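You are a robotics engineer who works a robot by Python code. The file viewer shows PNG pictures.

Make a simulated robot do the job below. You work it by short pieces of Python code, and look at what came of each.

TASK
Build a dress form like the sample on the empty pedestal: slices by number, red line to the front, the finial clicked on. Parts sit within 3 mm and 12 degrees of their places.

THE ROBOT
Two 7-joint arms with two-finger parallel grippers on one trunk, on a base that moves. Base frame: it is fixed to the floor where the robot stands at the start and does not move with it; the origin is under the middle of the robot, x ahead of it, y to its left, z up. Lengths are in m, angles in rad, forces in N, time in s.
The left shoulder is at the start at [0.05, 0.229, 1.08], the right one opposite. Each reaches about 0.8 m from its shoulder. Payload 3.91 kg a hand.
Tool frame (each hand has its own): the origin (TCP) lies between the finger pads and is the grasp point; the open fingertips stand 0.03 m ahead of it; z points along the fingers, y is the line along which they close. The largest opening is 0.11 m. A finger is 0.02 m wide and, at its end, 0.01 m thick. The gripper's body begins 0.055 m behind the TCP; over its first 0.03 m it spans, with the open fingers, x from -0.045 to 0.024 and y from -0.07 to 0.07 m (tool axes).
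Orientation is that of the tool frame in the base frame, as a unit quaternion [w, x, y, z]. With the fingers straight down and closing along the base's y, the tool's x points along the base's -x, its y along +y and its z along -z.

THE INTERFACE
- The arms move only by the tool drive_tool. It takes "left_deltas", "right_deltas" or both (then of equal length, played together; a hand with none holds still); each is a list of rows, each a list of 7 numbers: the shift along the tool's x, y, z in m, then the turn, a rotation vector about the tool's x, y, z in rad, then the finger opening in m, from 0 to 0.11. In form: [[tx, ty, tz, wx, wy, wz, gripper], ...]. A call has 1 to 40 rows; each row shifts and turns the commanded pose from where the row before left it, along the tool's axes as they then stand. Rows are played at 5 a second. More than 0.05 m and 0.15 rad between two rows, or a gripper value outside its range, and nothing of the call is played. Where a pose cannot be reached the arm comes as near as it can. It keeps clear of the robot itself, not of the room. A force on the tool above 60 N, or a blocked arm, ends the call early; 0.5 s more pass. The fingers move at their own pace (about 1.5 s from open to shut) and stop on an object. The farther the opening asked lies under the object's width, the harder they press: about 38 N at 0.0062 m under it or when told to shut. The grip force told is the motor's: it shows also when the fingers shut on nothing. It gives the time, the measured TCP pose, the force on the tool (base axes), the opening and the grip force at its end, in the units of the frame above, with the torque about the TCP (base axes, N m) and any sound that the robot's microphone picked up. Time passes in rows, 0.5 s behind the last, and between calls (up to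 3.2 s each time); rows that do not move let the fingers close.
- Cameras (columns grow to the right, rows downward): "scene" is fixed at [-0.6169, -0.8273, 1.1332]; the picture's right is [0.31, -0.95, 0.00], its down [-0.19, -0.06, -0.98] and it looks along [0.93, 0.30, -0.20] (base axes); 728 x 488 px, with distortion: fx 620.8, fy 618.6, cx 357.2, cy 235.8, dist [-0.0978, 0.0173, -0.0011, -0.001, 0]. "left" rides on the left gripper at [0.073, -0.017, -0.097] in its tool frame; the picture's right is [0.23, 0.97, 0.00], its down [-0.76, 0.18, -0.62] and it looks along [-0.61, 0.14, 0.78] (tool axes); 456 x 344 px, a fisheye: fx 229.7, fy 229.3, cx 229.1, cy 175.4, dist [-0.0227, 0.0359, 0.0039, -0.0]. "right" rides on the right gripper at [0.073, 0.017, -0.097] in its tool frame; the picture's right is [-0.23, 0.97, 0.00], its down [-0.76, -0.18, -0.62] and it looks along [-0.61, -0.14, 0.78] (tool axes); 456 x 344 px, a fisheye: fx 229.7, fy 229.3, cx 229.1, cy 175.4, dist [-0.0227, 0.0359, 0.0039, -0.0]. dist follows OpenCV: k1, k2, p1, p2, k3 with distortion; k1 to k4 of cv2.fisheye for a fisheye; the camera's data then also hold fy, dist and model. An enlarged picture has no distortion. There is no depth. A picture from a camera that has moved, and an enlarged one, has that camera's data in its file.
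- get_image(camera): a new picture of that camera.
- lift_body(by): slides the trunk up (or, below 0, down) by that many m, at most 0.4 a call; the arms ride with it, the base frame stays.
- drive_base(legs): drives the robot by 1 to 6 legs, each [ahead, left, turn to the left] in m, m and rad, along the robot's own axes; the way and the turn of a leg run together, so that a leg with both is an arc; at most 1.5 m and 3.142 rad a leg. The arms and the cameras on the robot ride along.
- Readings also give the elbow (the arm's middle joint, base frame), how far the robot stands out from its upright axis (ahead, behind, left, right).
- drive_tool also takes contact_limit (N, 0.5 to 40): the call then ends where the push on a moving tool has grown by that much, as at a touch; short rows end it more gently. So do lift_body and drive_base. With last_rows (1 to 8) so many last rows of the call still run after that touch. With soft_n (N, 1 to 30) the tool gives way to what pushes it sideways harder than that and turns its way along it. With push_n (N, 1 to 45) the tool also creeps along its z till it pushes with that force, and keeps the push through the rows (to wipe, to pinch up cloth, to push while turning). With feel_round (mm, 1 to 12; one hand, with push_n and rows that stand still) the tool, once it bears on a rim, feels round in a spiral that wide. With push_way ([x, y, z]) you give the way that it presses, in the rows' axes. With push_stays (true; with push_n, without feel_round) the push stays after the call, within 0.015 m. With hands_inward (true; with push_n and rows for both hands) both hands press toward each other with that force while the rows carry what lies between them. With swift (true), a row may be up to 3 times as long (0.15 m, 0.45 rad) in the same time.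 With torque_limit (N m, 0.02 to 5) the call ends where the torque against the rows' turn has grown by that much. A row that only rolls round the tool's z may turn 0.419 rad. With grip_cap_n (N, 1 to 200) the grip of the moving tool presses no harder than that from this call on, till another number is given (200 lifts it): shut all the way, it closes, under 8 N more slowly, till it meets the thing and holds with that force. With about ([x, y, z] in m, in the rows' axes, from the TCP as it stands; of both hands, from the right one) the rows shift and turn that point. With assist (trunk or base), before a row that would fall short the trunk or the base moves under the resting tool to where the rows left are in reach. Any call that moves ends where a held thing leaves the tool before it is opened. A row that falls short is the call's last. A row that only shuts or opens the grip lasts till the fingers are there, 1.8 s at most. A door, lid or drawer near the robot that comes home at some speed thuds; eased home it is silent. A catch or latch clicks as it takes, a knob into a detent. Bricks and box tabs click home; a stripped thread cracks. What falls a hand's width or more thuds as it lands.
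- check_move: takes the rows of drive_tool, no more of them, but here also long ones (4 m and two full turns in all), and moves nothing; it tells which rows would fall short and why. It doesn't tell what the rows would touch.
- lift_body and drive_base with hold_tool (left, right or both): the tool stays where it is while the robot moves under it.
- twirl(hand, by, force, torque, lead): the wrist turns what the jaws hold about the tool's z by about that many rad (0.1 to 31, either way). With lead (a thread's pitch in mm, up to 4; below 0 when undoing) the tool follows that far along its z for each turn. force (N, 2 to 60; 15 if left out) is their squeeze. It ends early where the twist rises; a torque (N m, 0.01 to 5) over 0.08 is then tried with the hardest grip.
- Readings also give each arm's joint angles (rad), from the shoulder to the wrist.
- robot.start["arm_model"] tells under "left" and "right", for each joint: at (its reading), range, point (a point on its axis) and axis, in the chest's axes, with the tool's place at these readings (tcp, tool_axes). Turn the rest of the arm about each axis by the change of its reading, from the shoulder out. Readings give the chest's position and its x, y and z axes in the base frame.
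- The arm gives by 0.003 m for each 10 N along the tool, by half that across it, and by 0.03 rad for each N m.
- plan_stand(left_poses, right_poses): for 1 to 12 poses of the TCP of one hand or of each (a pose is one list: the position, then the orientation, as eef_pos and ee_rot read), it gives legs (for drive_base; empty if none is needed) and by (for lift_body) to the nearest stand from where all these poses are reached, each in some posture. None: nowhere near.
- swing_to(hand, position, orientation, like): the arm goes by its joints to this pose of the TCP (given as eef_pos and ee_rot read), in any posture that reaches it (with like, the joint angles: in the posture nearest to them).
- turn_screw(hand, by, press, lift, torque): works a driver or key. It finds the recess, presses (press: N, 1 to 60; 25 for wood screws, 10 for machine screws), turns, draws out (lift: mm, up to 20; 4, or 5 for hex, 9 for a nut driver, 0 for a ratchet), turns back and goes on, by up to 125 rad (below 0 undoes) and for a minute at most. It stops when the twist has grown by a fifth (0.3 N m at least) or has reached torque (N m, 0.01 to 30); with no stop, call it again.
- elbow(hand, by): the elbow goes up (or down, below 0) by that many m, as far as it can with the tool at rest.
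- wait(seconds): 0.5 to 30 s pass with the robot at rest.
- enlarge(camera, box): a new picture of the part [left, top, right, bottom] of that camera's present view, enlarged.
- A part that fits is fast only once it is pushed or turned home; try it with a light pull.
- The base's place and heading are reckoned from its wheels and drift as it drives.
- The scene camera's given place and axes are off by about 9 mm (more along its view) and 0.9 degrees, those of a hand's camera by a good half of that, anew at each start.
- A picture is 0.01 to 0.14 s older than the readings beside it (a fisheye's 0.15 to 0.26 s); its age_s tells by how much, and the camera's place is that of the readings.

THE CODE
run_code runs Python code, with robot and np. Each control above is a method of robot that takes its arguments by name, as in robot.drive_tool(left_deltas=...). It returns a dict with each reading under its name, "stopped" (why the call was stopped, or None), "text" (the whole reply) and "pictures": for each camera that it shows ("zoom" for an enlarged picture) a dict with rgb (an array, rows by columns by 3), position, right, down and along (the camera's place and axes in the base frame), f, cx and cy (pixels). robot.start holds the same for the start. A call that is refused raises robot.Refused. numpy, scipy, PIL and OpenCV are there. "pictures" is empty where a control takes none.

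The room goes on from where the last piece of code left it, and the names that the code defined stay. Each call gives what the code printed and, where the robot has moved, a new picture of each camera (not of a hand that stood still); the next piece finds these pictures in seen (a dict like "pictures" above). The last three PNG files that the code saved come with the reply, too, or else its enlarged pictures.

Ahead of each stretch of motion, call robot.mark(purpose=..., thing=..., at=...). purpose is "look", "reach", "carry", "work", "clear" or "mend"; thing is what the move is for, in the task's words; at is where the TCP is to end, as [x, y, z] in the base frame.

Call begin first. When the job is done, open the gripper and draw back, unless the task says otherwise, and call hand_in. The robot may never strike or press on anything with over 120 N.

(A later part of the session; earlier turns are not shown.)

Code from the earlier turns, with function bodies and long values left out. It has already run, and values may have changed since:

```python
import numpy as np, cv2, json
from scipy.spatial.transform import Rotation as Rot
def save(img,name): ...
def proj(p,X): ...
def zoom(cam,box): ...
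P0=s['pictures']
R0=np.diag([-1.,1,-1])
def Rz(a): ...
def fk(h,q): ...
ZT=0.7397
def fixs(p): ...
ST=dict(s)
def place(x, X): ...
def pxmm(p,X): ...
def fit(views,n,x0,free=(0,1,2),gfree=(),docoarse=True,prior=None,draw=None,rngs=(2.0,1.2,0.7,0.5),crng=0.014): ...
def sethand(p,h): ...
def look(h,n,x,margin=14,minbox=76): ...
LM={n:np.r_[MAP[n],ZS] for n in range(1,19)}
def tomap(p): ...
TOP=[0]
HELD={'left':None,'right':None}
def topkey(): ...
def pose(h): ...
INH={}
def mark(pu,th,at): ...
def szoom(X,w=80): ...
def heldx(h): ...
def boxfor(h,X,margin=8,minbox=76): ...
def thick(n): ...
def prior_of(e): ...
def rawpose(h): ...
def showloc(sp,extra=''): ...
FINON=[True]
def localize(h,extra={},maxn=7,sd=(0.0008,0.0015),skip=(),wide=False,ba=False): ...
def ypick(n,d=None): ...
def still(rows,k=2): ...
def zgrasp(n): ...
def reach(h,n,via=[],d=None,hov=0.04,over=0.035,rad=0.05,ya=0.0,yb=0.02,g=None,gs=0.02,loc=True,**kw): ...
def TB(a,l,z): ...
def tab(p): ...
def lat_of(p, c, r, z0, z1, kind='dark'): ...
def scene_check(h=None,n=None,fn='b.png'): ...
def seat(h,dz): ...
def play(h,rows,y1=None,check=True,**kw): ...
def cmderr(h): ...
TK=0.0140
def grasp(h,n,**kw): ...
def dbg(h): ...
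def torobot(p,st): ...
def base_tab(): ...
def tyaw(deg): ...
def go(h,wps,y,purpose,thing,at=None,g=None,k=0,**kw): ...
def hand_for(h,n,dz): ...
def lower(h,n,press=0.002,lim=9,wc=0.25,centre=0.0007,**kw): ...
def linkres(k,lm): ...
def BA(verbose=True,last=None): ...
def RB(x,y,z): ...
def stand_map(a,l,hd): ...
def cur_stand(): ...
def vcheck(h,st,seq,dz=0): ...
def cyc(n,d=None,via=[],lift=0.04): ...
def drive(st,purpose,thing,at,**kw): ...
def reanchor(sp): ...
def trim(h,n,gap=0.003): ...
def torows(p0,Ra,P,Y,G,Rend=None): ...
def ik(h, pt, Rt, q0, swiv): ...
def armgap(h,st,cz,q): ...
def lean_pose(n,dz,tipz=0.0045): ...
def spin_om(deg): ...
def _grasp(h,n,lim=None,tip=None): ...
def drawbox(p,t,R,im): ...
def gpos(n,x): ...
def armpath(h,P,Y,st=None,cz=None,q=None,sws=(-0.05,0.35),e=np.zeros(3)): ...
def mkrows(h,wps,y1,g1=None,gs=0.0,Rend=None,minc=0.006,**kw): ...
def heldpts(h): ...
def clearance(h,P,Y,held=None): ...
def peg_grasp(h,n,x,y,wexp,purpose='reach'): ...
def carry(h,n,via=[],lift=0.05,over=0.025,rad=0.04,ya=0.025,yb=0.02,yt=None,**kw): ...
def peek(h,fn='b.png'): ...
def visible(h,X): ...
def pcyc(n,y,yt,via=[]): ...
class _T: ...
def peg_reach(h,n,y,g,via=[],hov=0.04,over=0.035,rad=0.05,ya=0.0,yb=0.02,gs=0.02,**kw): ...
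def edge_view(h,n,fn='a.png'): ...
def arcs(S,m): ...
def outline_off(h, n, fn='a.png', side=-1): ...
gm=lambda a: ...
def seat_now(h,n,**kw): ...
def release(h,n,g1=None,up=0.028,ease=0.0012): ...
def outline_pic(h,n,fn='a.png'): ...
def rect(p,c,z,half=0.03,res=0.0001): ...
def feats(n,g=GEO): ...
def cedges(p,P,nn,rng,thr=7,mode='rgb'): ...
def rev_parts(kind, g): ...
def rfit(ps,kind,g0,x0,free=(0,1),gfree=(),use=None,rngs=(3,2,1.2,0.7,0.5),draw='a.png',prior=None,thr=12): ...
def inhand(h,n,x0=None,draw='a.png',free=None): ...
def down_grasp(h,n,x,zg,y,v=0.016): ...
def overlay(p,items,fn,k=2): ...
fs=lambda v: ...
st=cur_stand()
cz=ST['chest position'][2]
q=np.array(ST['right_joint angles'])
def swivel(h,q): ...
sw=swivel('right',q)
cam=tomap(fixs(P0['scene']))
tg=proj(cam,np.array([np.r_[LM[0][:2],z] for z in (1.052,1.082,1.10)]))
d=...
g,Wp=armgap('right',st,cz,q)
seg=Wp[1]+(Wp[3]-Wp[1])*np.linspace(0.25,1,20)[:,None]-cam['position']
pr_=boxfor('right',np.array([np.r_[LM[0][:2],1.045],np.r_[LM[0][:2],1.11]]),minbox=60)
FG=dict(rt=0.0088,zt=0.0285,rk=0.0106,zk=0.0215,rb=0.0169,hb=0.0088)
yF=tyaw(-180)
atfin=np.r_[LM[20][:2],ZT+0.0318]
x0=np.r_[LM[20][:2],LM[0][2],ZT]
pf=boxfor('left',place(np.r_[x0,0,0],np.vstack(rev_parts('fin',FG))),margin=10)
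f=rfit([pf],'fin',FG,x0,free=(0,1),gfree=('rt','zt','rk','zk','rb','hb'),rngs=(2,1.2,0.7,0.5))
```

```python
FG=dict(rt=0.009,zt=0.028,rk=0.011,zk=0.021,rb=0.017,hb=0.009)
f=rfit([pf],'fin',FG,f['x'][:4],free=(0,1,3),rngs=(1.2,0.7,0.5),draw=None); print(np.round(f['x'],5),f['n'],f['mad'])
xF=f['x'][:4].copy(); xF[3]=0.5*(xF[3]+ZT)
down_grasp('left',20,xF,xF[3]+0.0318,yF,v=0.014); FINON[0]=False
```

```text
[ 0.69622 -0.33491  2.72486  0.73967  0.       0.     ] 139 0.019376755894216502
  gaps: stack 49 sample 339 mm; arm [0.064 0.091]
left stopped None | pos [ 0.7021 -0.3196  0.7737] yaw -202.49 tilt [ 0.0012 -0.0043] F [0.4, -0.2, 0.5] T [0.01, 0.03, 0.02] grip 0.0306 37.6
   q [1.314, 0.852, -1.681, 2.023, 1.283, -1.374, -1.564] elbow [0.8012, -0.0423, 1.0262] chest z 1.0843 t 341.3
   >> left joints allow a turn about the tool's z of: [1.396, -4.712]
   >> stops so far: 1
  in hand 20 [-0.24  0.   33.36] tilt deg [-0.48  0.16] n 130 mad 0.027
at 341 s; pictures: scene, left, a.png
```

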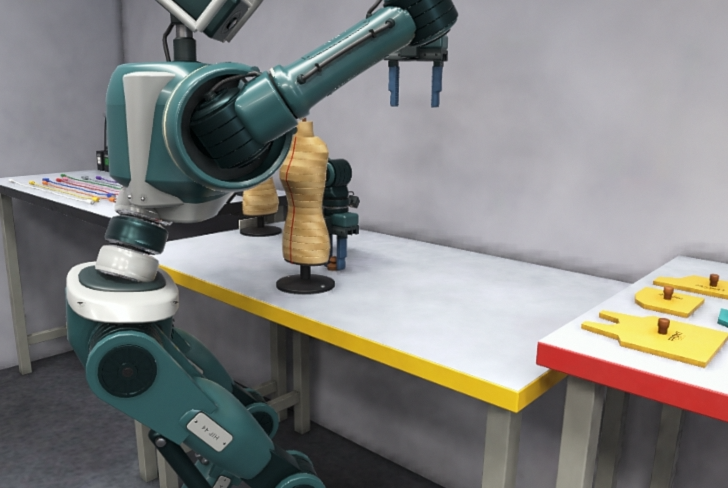

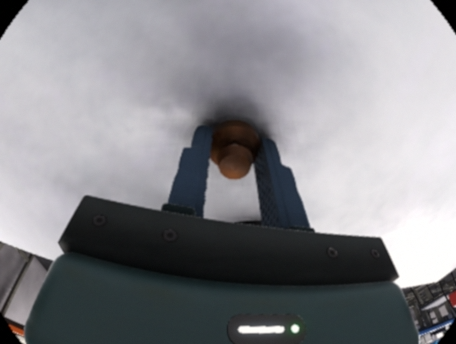

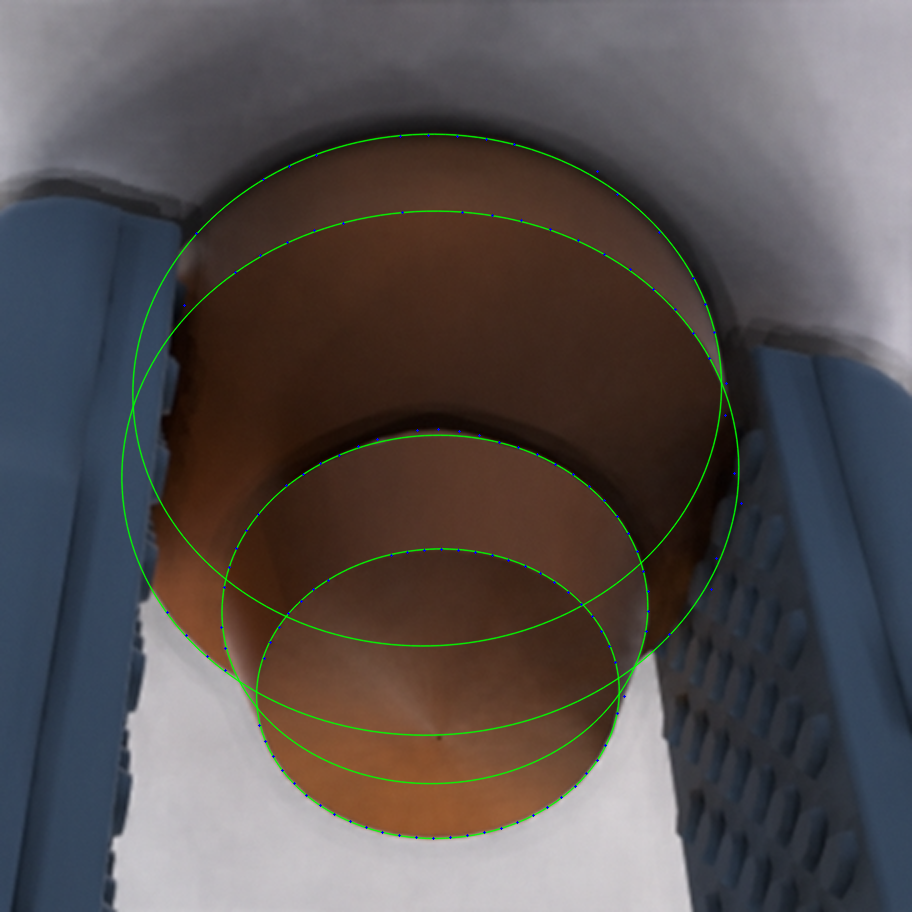

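```python
def thick(n): return 0.030 if n==19 else 0.0 if n==20 else TK
def report_align(h,n):
    t,R=pose(h); ts,Rs=INH[h]; m=LM[topkey()]; Rw_=R@Rs; bot=t+R@ts+Rw_@[0,0,-thick(n)]
    e=Rot.from_matrix(Rz(m[2]).T@Rw_).as_rotvec(); d=Rz(-m[2])@(bot-m[[0,1,3]])
    print('  ALIGN front,side,height mm',np.round(d*1e3,2),'rot deg',np.round(np.degrees(e),2)); return d,e
def loc18(h):
    TOP[0]=18
    try: return localize(h)
    finally: TOP[0]=19
h='left'; t,R=pose(h); ts,Rs=INH[h]
pt=np.r_[LM[119][:2],LM[119][3]+0.015]-(Rz(yF)@R0)@ts
rows,P,Y=mkrows(h,[t+[0,0,0.04],np.r_[t[:2],1.152],pt+[0,0,0.023],pt],yF,rad=0.05,acc=4.0); print(len(rows))
mark('carry','finial',pt-[0,0,0.015]); r=play(h,still(rows),yF)
if not r['stopped']:
    loc18(h); inhand(h,20); report_align(h,20)
    pr_=boxfor('right',np.array([np.r_[LM[0][:2],1.06],np.r_[LM[0][:2],1.125]]),minbox=60); save(pr_['rgb'],'c.png')
    ps=szoom(np.r_[LM[0][:2],1.085],70); save(ps['rgb'],'b.png')
```

```text
gaps: stack 20 sample 337 mm; arm [0.064 0.091]
17
left stopped None | pos [ 0.5584 -0.315   1.1296] yaw -201.9 tilt [-0.0032  0.0047] F [0.6, -0.5, -0.1] T [0.02, -0.01, -0.03] grip 0.0306 38.0
   q [2.3, 0.572, -1.48, 2.03, 2.339, -1.707, -1.222] elbow [0.7456, -0.0876, 1.2675] chest z 1.0818 t 345.2
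   >> left joints allow a turn about the tool's z of: [1.92, -4.712]
   >> stops so far: 1
  loc l345.2 [ 0.5522 -0.3238  1.1298] yaw 156.07 lm [118] 2 [('rim', 30)] rms 0.35 max 0.9 sd [0.22 0.09 0.38] | tcp [ 0.9  0.6 -0.2] cam [-1.9 -1.4  0.6] fk [ 0.8  0.4 -1.7] rot [0.9 1.2 0.9]
  in hand 20 [-0.05 -0.06 33.18] tilt deg [-0.58  0.22] n 112 mad 0.021
  ALIGN front,side,height mm [ 0.41  0.99 15.02] rot deg [-0.11  0.92  0.5 ]
at 345 s; pictures: scene, left, a.png, c.png, b.png
```

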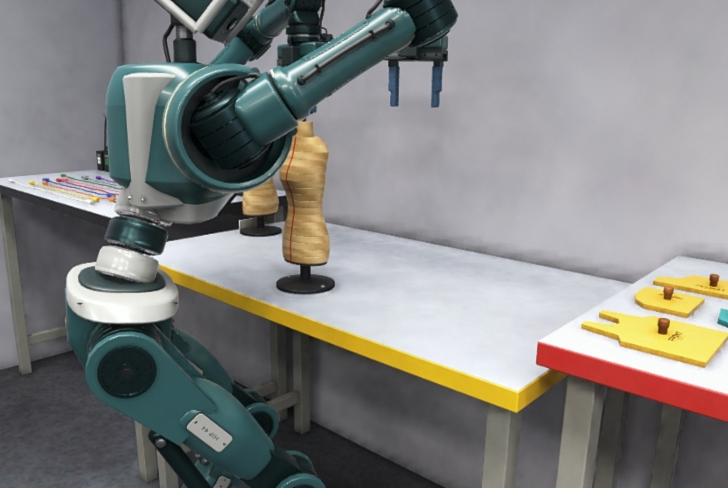

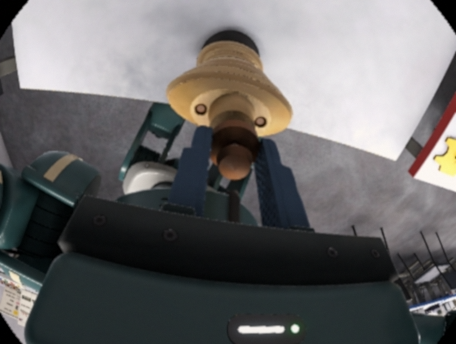

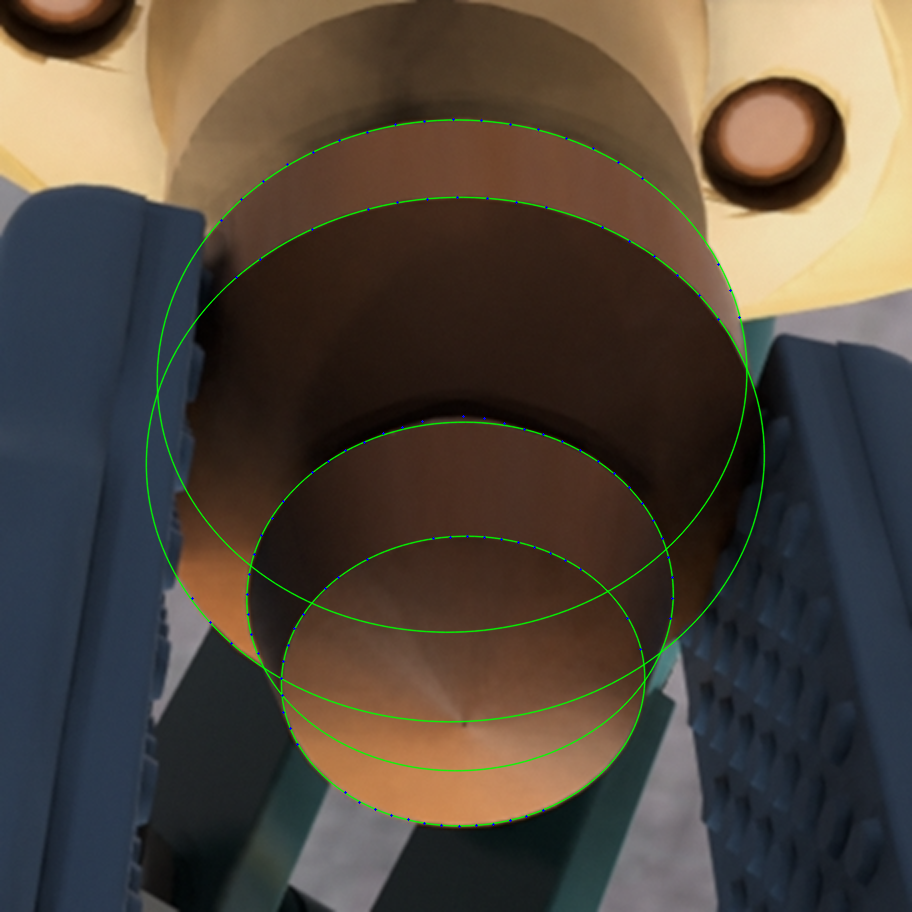

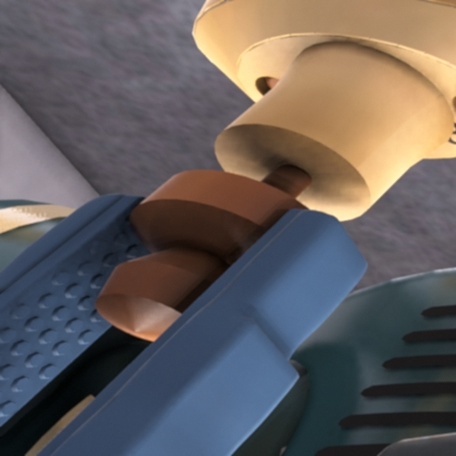

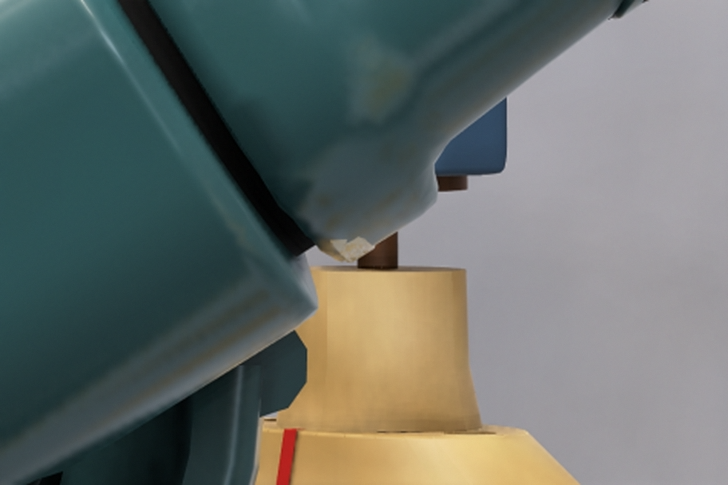

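```python
cmderr('left')
PH=0.009
try: d,e=seat_now('left',20,press=0.0015,centre=0.0002,lim=7)
finally: PH=0.012
print(ST['text'] if 'text' in ST else '')
loc18('left'); inhand('left',20); report_align('left',20)
def views(z=1.085):
    pr_=boxfor('right',np.array([np.r_[LM[0][:2],1.05],np.r_[LM[0][:2],1.115]]),minbox=60); save(pr_['rgb'],'c.png')
    ps=szoom(np.r_[LM[0][:2],1.075],60); save(ps['rgb'],'b.png')
views()
```

```text
actual-cmd mm [0.2 1.  2.1] mrad [-3.7 -1.5  3.2]
left stopped None | pos [ 0.5586 -0.3139  1.114 ] yaw -202.01 tilt [-0.0055 -0.0071] F [-0.7, -1.5, 4.9] T [-0.04, 0.02, -0.02] grip 0.0306 37.6
   q [2.269, 0.588, -1.487, 2.07, 2.316, -1.677, -1.211] elbow [0.7506, -0.0833, 1.2608] chest z 1.0818 t 347.4
   >> left joints allow a turn about the tool's z of: [1.92, -4.712]
   >> heard: snap
   >> stops so far: 1
  loc l347.4 [ 0.5531 -0.3229  1.1142] yaw 156.14 lm [] 0 [('rim', 30)] rms 0.28 max 0.9 sd [0.46 0.47 0.72] | tcp [ 0.2  0.8 -0.2] cam [-1.3 -0.8  1.2] fk [ 0.7  0.5 -1.2] rot [ 0.3 -0.1 -0. ]
  in hand 20 [ 3.000e-02 -8.000e-02  3.316e+01] tilt deg [-0.73  0.27] n 119 mad 0.026
  ALIGN front,side,height mm [ 0.3  -0.18 -0.55] rot deg [-0.    0.33  0.56]
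t: 347.4
left_eef_pos: [0.5586, -0.3139, 1.114]
left_ee_rot: [0.002, 0.982, -0.191, -0.004]
left_ft_force: [-0.7, -1.5, 4.9]
left_wrist_torque: [-0.04, 0.02, -0.02]
left_grip_width: 0.0306
left_finger_force: 37.6
left_joint angles: [2.269, 0.588, -1.487, 2.07, 2.316, -1.677, -1.211]
left_elbow: [0.7506, -0.0833, 1.2608]
right_eef_pos: [0.5776, -0.5358, 1.1431]
right_ee_rot: [-0.003, 1.0, -0.024, 0.002]
right_ft_force: [0.7, -0.8, -0.3]
right_wrist_torque: [0.02, -0.01, 0.01]
right_grip_width: 0.0695
right_finger_force: 0.1
right_joint angles: [2.166, 0.339, -1.609, 1.393, -1.035, 1.813, 0.398]
right_elbow: [0.2982, -0.6193, 1.2511]
left joints allow a turn about the tool's z of: [1.92, -4.712]
trunk travel left (down, up): [-0.302, 0.201]
robot x, y, heading: [0.3045, -0.1868, -0.764]
stands out: [0.534, 0.295, 0.443, 0.375]
chest position: [0.3006, -0.1871, 1.0818]
chest axes: [[0.7234, -0.6904, 0.0002], [0.6904, 0.7234, 0.0002], [-0.0003, 0.0, 1.0]]
heard: snap
stops so far: 1
  loc l347.4 [ 0.5531 -0.3231  1.1145] yaw 156.09 lm [118] 2 [('rim', 30)] rms 0.27 max 0.7 sd [0.19 0.08 0.32] | tcp [ 0.2  1.  -0.5] cam [-1.3 -0.6  0.9] fk [ 0.7  0.7 -1.5] rot [-0.6 -0.   0.8]
  in hand 20 [ 0.04 -0.07 33.15] tilt deg [-0.75  0.25] n 119 mad 0.025
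  ALIGN front,side,height mm [ 0.22  0.01 -0.23] rot deg [-0.01  0.34  0.52]
at 347 s; pictures: scene, left, a.png, c.png, b.png
```

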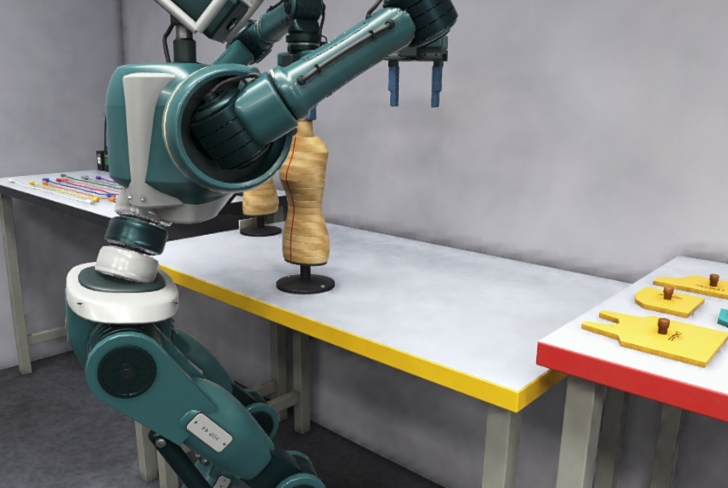

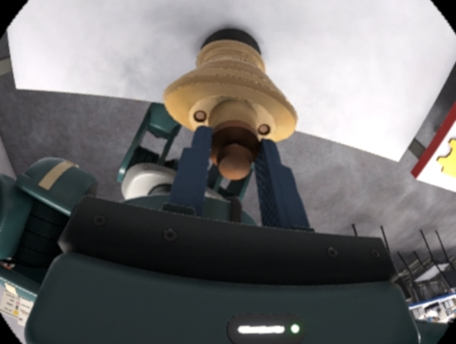

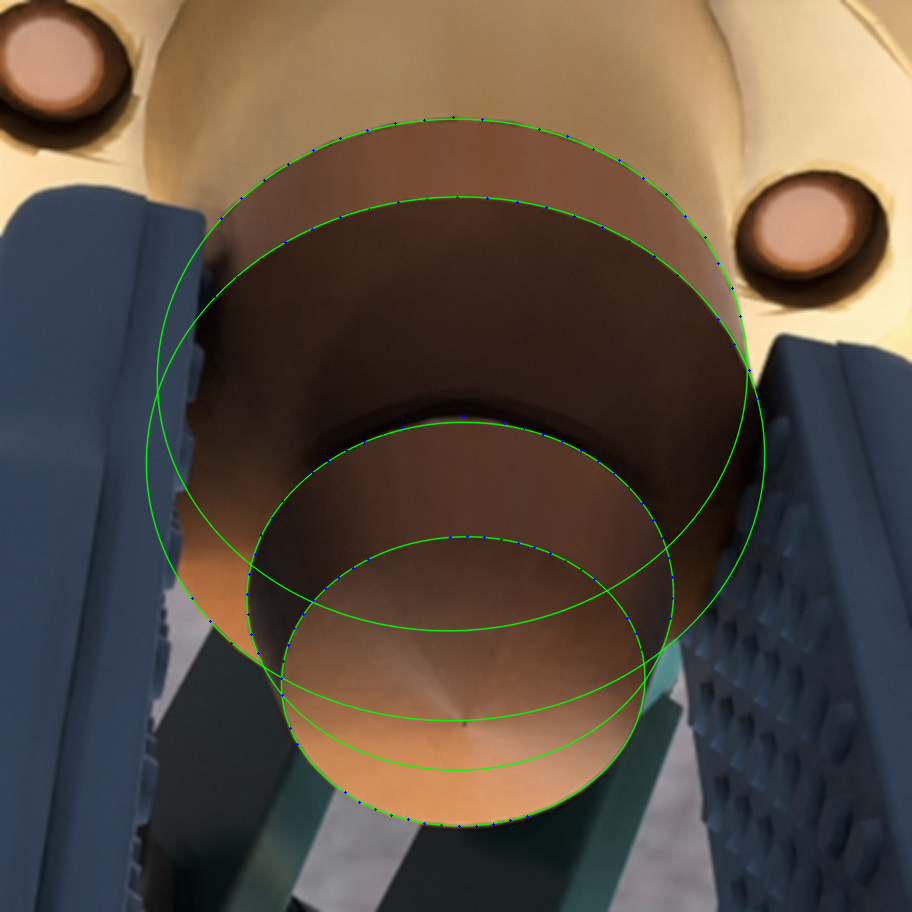

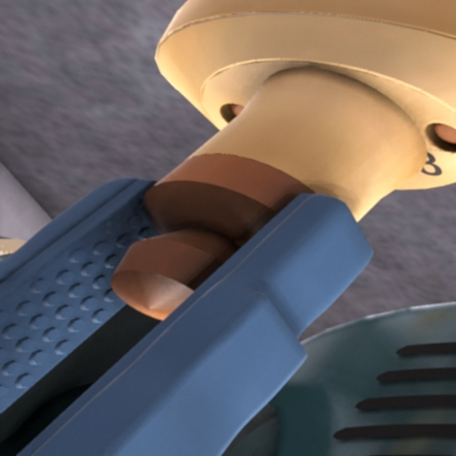

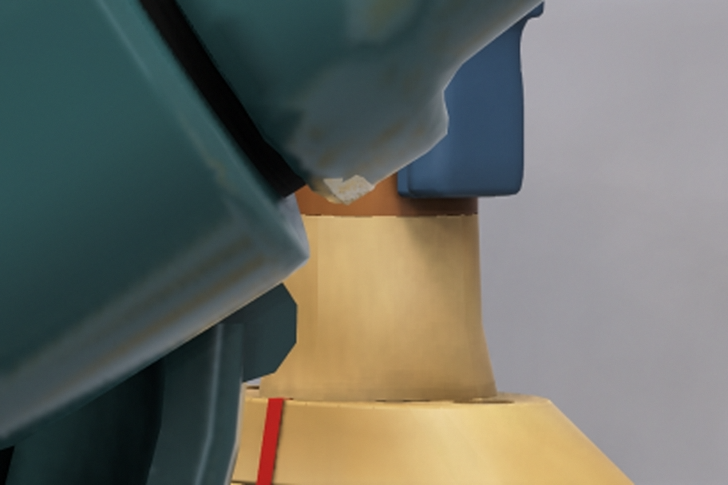

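```python
h='left'; t,R=pose(h); u=R.T@np.array([0,0,1.])
mark('work','finial',t+[0,0,0.004])
rows=[[float(b) for b in a*u]+[0,0,0,0.0] for a in (0.0012,0.0015,0.0013)]
r=play(h,still(rows,3),contact_limit=8); print(r.get('left_mean force'))
loc18('left'); inhand('left',20); report_align('left',20); views()
```

```text
left stopped None | pos [ 0.5593 -0.3141  1.1148] yaw -202.01 tilt [-0.0015 -0.0078] F [0.4, 0.3, -0.2] T [-0.02, 0.03, 0.03] grip 0.0306 38.1
   q [2.269, 0.586, -1.485, 2.065, 2.32, -1.682, -1.215] elbow [0.7483, -0.0846, 1.2611] chest z 1.0817 t 348.8
   >> left joints allow a turn about the tool's z of: [1.92, -4.712]
   >> stops so far: 1
[0.27, -0.23, 0.1]
  loc l348.8 [ 0.5532 -0.323   1.1158] yaw 156.01 lm [118] 2 [('rim', 30)] rms 0.47 max 2.0 sd [0.22 0.09 0.36] | tcp [ 0.8  0.6 -1. ] cam [-0.1  1.   0.2] fk [ 0.6  0.6 -1.6] rot [-0.3  3.   0.5]
  in hand 20 [ 0.04 -0.06 33.12] tilt deg [-0.71  0.2 ] n 117 mad 0.026
  ALIGN front,side,height mm [ 0.11 -0.3   1.07] rot deg [-0.22  0.38  0.43]
at 349 s; pictures: scene, a.png, c.png, b.png
```

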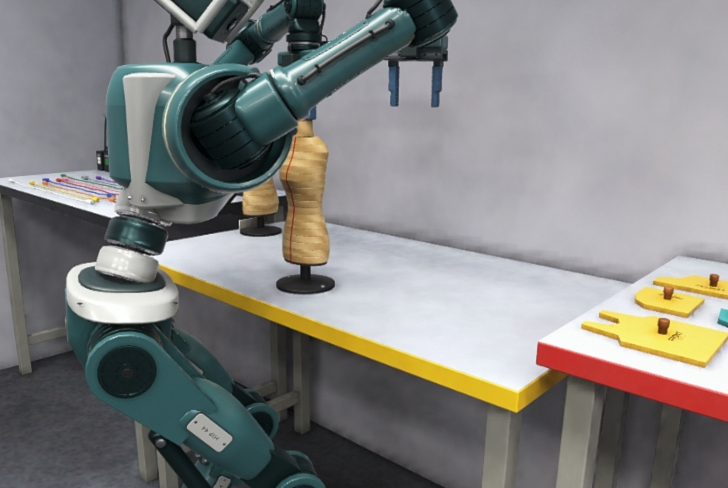

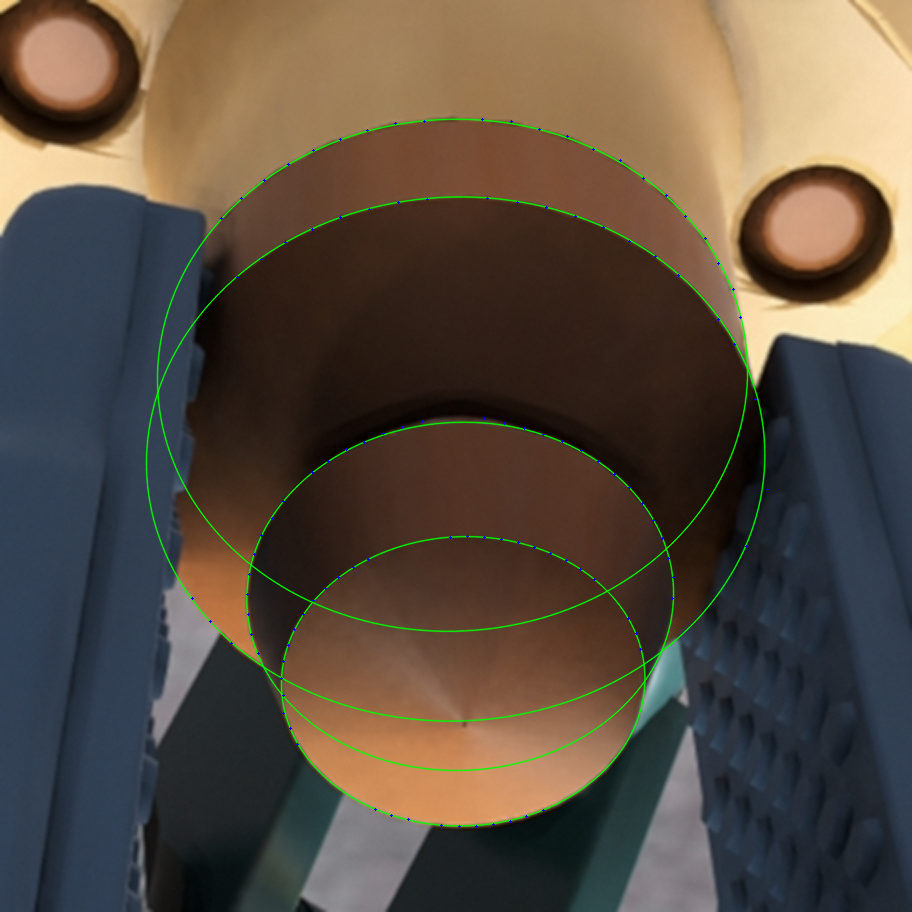

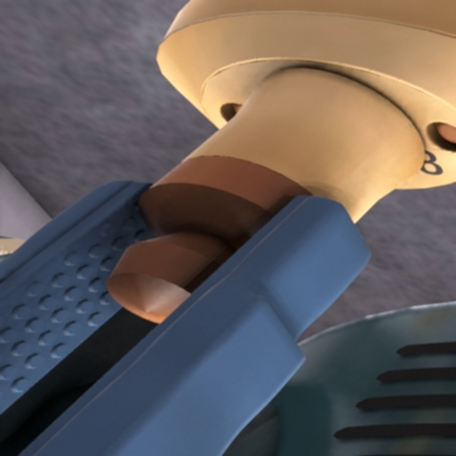

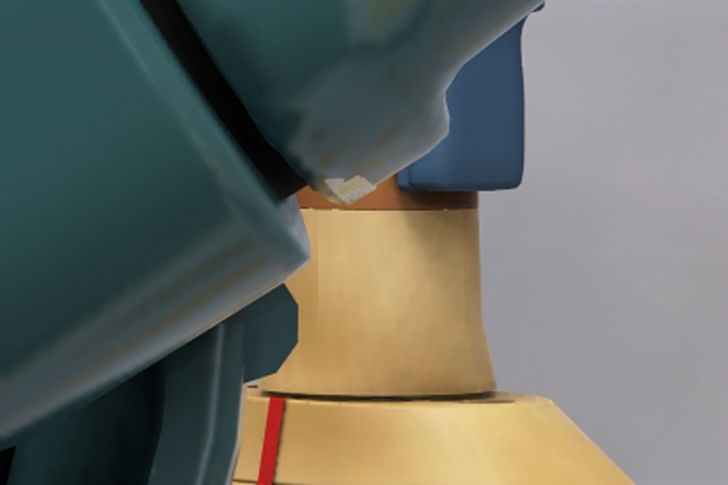

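```python
h='left'; t,R=pose(h); u=R.T@np.array([0,0,1.])
mark('work','finial',t-[0,0,0.0012])
rows=[[float(b) for b in -a*u]+[0,0,0,0.0] for a in (0.0012,0.0014,0.0011)]
r=play(h,still(rows,2),contact_limit=7); print(r.get('left_mean force'))
loc18('left'); inhand('left',20); report_align('left',20); views()
```

```text
left stopped None | pos [ 0.558  -0.3134  1.1153] yaw -201.9 tilt [-0.0039 -0.0094] F [0.3, -0.4, 5.4] T [0.04, -0.03, -0.02] grip 0.0306 38.6
   q [2.265, 0.588, -1.485, 2.068, 2.316, -1.681, -1.211] elbow [0.7514, -0.0833, 1.2556] chest z 1.0818 t 350.0
   >> left joints allow a turn about the tool's z of: [1.92, -4.712]
   >> stops so far: 1
[0.08, 0.6, 4.67]
  loc l350.0 [ 0.5532 -0.3228  1.1147] yaw 156.08 lm [118] 2 [('rim', 26)] rms 0.43 max 1.5 sd [0.21 0.08 0.35] | tcp [-0.5  1.2  0.6] cam [-1.5 -1.1 -0.2] fk [ 1.1  0.5 -1.7] rot [0.4 2.3 1. ]
  in hand 20 [ 0.04 -0.07 33.14] tilt deg [-0.73  0.22] n 123 mad 0.029
  ALIGN front,side,height mm [ 0.21 -0.35 -0.03] rot deg [-0.1   0.35  0.5 ]
at 350 s; pictures: scene, a.png, c.png, b.png
```

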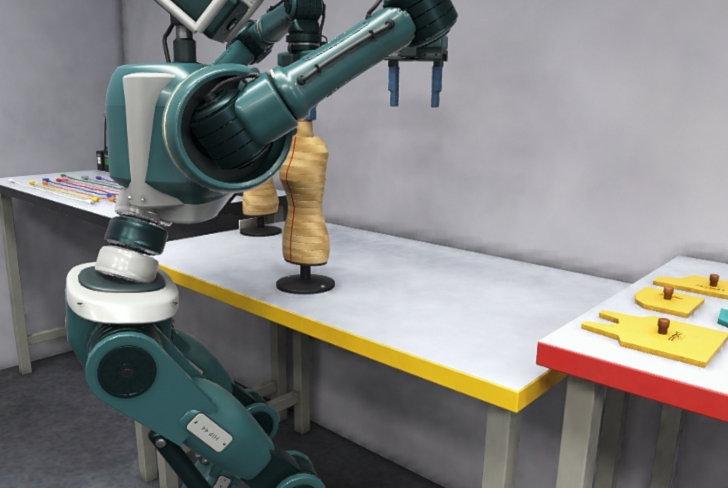

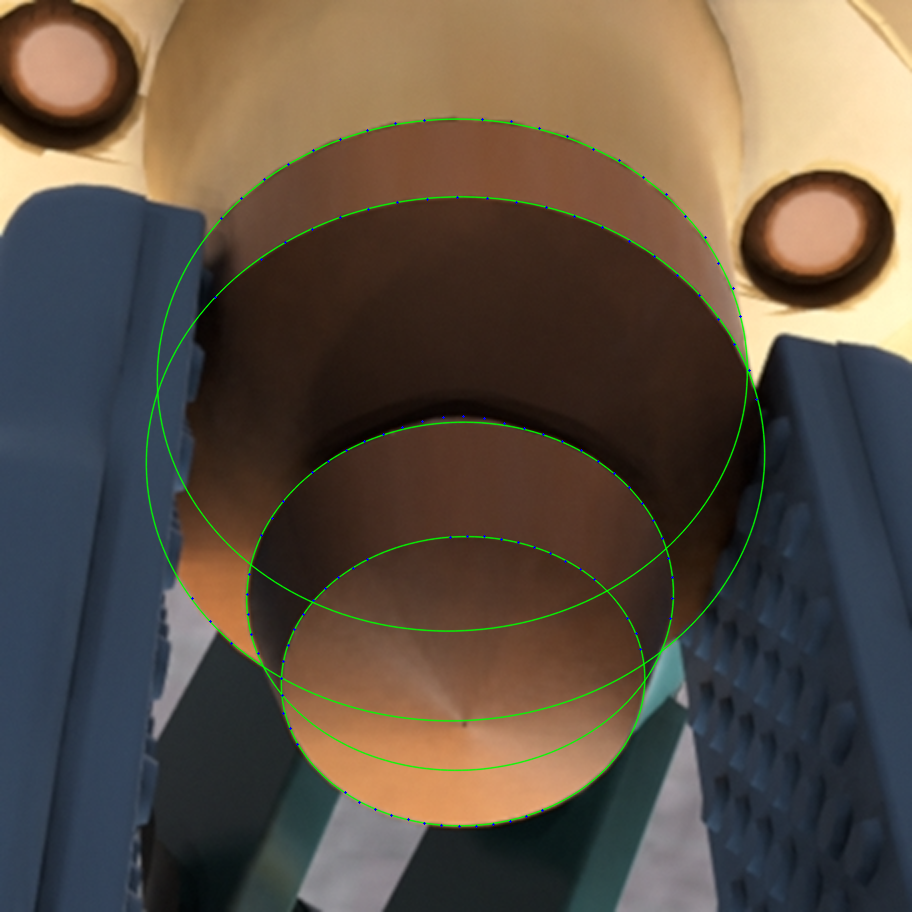

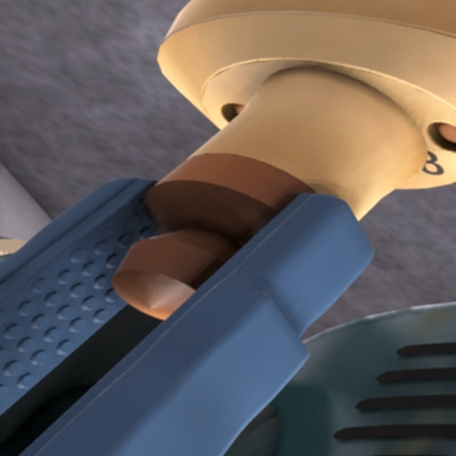

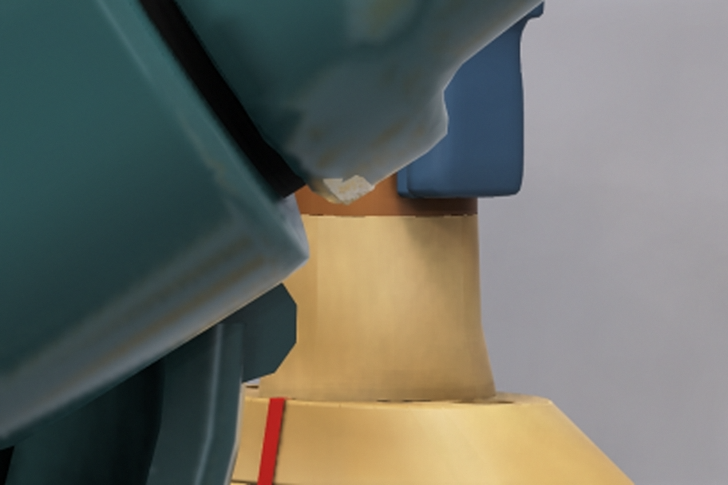

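```python
h='left'; t,R=pose(h); xh=heldx(h); up=0.043; u=R.T@np.array([0,0,1.]); g=0.056
mark('clear','finial',t+[0,0,up])
rows=[[float(b) for b in 0.001*u]+[0,0,0,g],[0,0,0,0,0,0,g]]+[[float(b) for b in a*(up-0.001)*u]+[0,0,0,g] for a in (0.15,0.37,0.35,0.13)]
r=play(h,still(rows)); HELD[h]=None
old118=LM[118].copy()
sp=localize(h,skip=(119,))    # by the pedestal alone, so that the top is measured against it
f18=fit([look(h,18,old118)],18,old118,free=(0,1,2),docoarse=False,rngs=(2,1.2,0.7,0.5))
x0=np.r_[xh[:2],LM[0][2],LM[119][3]]
p=boxfor(h,place(np.r_[x0,0,0],np.vstack(rev_parts('fin',FG))),margin=16)
f=rfit([p],'fin',FG,x0,free=(0,1,3,4,5),rngs=(2,1.2,0.7,0.5))
print('slice 18',fs(f18['x']),np.degrees(f18['x'][2]-LM[0][2]),'finial',fs(f['x']),'z over plate',(f['x'][3]-LM[0][3])*1e3,'tilt',np.degrees(f['x'][4:]),f['mad'])
views()
```

```text
left stopped None | pos [ 0.5583 -0.3144  1.1552] yaw -202.01 tilt [-0.0019 -0.0098] F [0.8, 0.7, -0.9] T [0.03, -0.01, -0.02] grip 0.0566 0.2
   q [2.307, 0.56, -1.431, 1.958, 2.375, -1.777, -1.23] elbow [0.743, -0.0851, 1.2693] chest z 1.0817 t 352.6
   >> left joints allow a turn about the tool's z of: [1.92, -4.712]
   >> stops so far: 1
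  loc l352.6 [ 0.5531 -0.3228  1.1547] yaw 156.06 lm [] 0 [('rim', 30)] rms 0.27 max 0.8 sd [0.55 0.49 0.72] | tcp [-0.1  0.2  0.5] cam [-2.8 -1.3  1.5] fk [ 0.2  0.5 -1.2] rot [-0.   0.9 -0. ]
slice 18 [-0.2  -1.68] -0.1721068139563802 finial [ 0.09 -1.72] z over plate 281.286733926193 tilt [-0.00678634  0.07612716] 0.02425198212663792
at 353 s; pictures: scene, left, a.png, c.png, b.png
```

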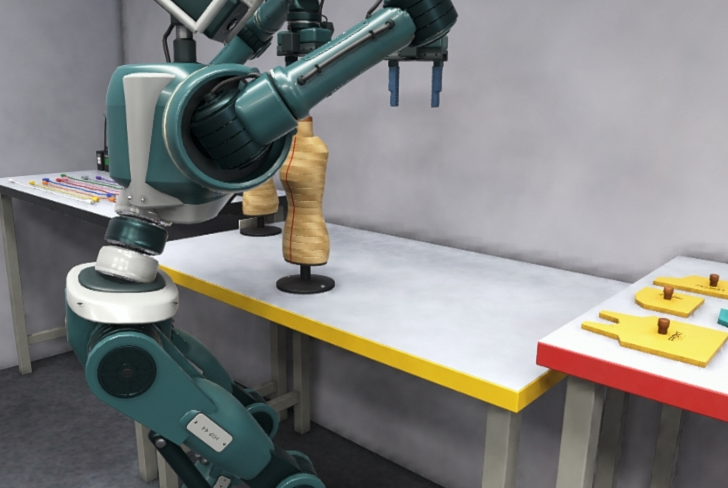

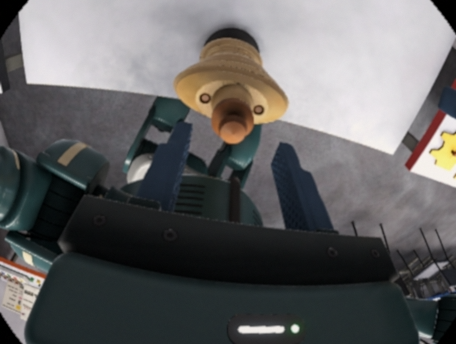

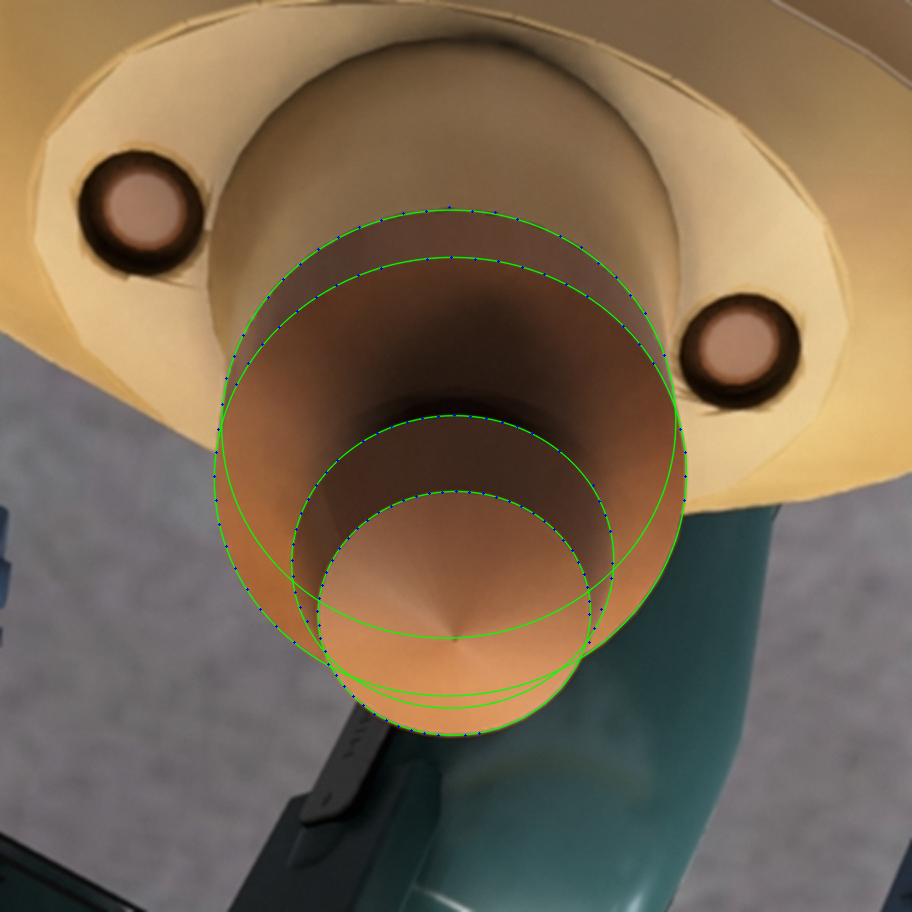

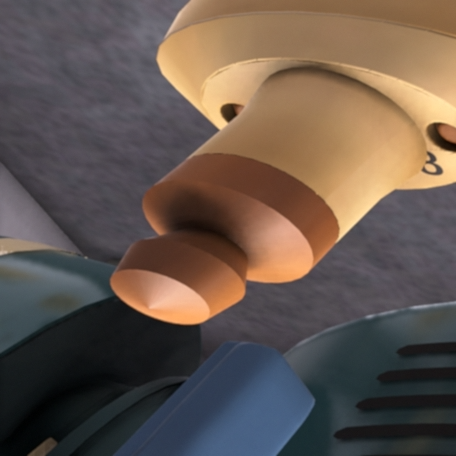

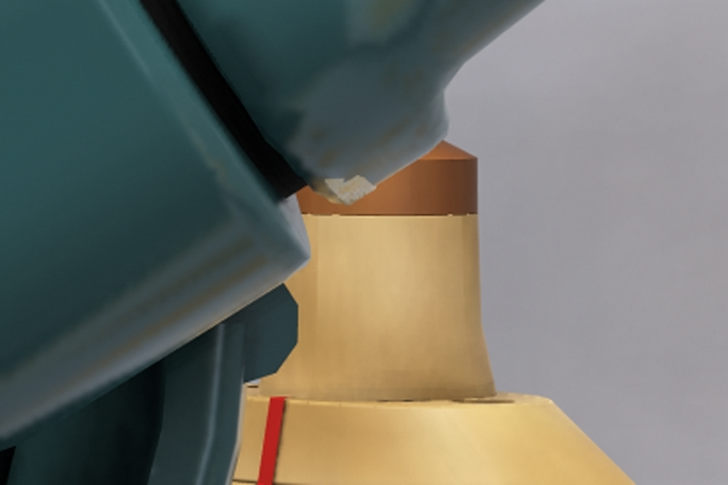

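```python
TOP[0]=20; LM[120]=f['x'][:4].copy()
r=go('left',[TB(0.675,-0.01,1.166),TB(0.76,0.13,1.15)],tyaw(-185),'clear','finial',g=0.07,k=2,rad=0.04,gs=0.05)
```

```text
gaps: stack 14 sample 245 mm; arm [0.114 0.159]
rows 9
left stopped None | pos [ 0.7556 -0.1809  1.1509] yaw -207.54 tilt [-0.0039  0.001 ] F [0.1, 0.5, 1.0] T [0.03, -0.01, -0.05] grip 0.0695 0.0
   q [2.574, 1.147, -1.876, 1.899, 2.178, -2.012, -2.03] elbow [0.7438, 0.0828, 1.2023] chest z 1.0815 t 354.9
   >> left joints allow a turn about the tool's z of: [0.873, -5.061]
   >> stops so far: 1
at 355 s; pictures: scene, left
```

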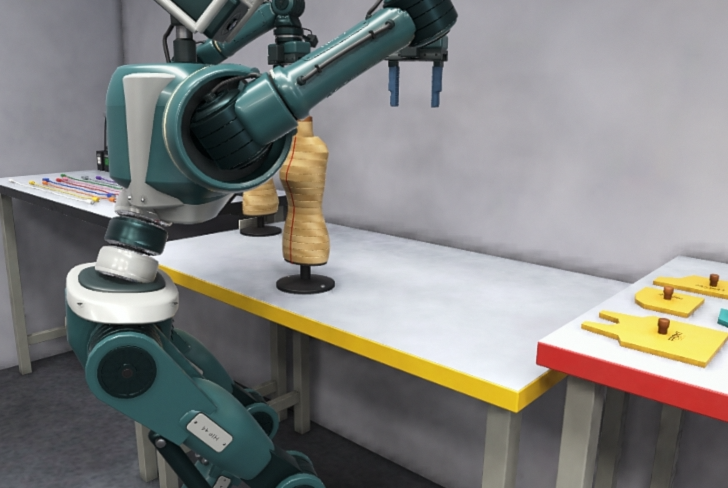

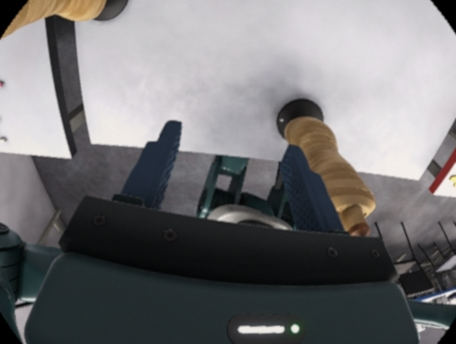

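```python
ps=tomap(fixs(zoom('scene',[175,100,435,300]))); save(ps['rgb'],'a.png')
cam=tomap(fixs(P0['scene']))
# scene: sideways place of the neck against the pedestal's column
p0=szoom(np.r_[LM[0][:2],0.775],70); c=lat_of(p0,LM[0],0.0105,0.752,0.772); print('scene column',c)
p1=szoom(np.r_[LM[0][:2],1.075],60); v=LM[0][:2]-p1['position'][:2]; v/=np.linalg.norm(v); rt=np.array([v[1],-v[0]])
zz=np.linspace(1.0828,1.0895,10); P=proj(p1,np.c_[np.tile(LM[0][:2]+0.017*rt,(10,1)),zz]); sc_=pxmm(p1,np.r_[LM[0][:2],1.085])
E,ok=cedges(p1,P,np.tile([1.,0],(10,1)),4*sc_,10); print('scene finial flank',np.median((E-P)[ok,0])/sc_,'right axis in (front,side)',np.round(Rz(-LM[0][2])[:2,:2]@rt,2))
# right camera: finial against the pedestal's rim
TOP[0]=19; sp=localize('right',skip=(119,)); TOP[0]=20
x0=np.r_[LM[120][:3],LM[119][3]]
p=boxfor('right',place(np.r_[x0,0,0],np.vstack(rev_parts('fin',FG))),margin=10,minbox=50)
f=rfit([p],'fin',FG,x0,free=(0,1),rngs=(3,2,1.2,0.7),draw=None); print('right camera: finial',fs(f['x']),f['mad'])
pr_=sethand(zoom('right',[25,55,185,215]),'right'); pl=sethand(zoom('left',[255,90,405,240]),'left')
save(np.hstack([pr_['rgb'],pl['rgb']]),'b.png')
t1=tomap(fixs(zoom('scene',[255,115,355,182])))['rgb']; t2=tomap(fixs(zoom('scene',[255,170,355,237])))['rgb']; t3=tomap(fixs(zoom('scene',[255,228,355,295])))['rgb']
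save(np.vstack([t1,t2,t3]),'c.png')
```

```text
scene column (np.float64(0.7758124459372495), np.float64(0.18329271570778272))
scene finial flank 0.026124272106142068 right axis in (front,side) [-0.74  0.67]
  loc r354.9 [ 0.5646 -0.5454  1.1433] yaw 175.5 lm [] 0 [('rim', 43)] rms 0.41 max 1.8 sd [0.55 0.6  0.57] | tcp [ 0.8  0.9 -0.1] cam [0.3 2.9 1.1] fk [ 0.4  1.  -1.4] rot [ 0.9 -0.4 -0.4]
right camera: finial [-0.22 -1.63] 0.038335733070574696
at 355 s; pictures: a.png, b.png, c.png
```

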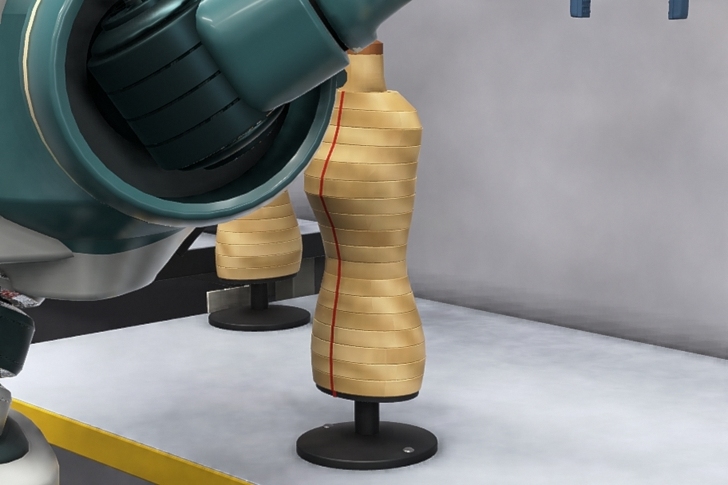

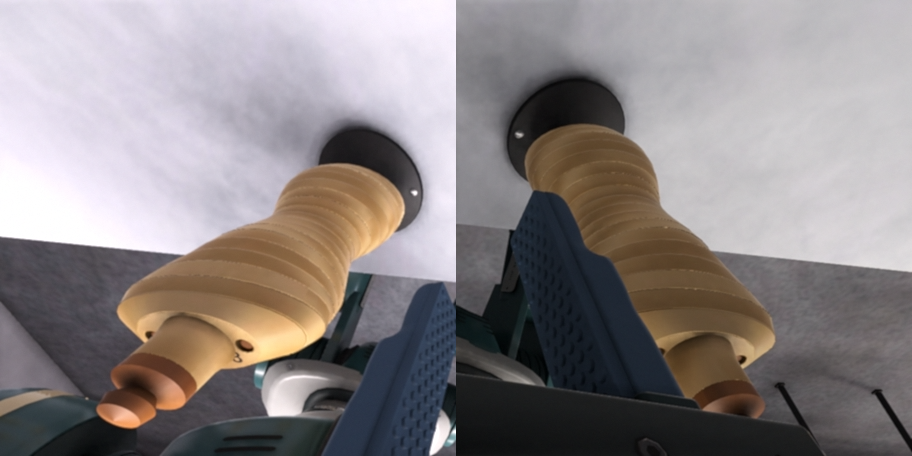

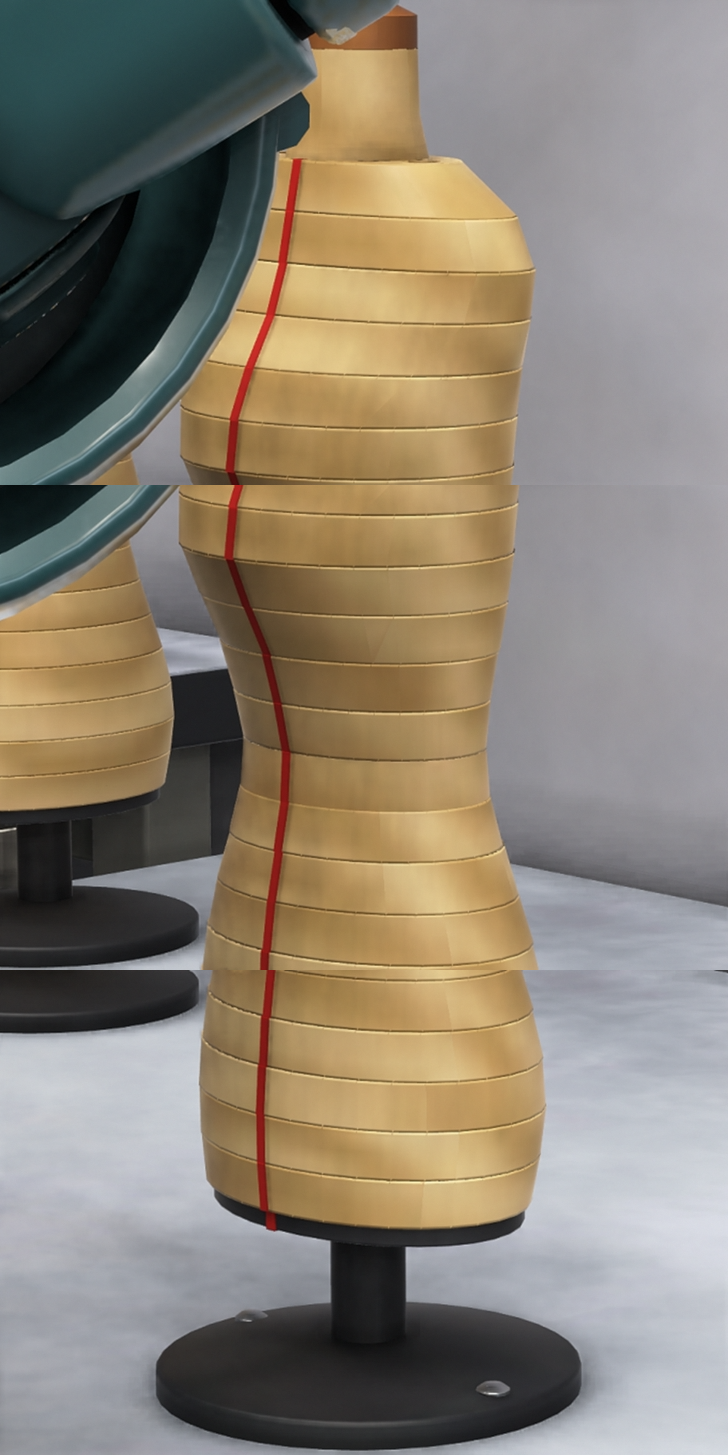

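Request:
hand_in()

```text
Handed in.
```

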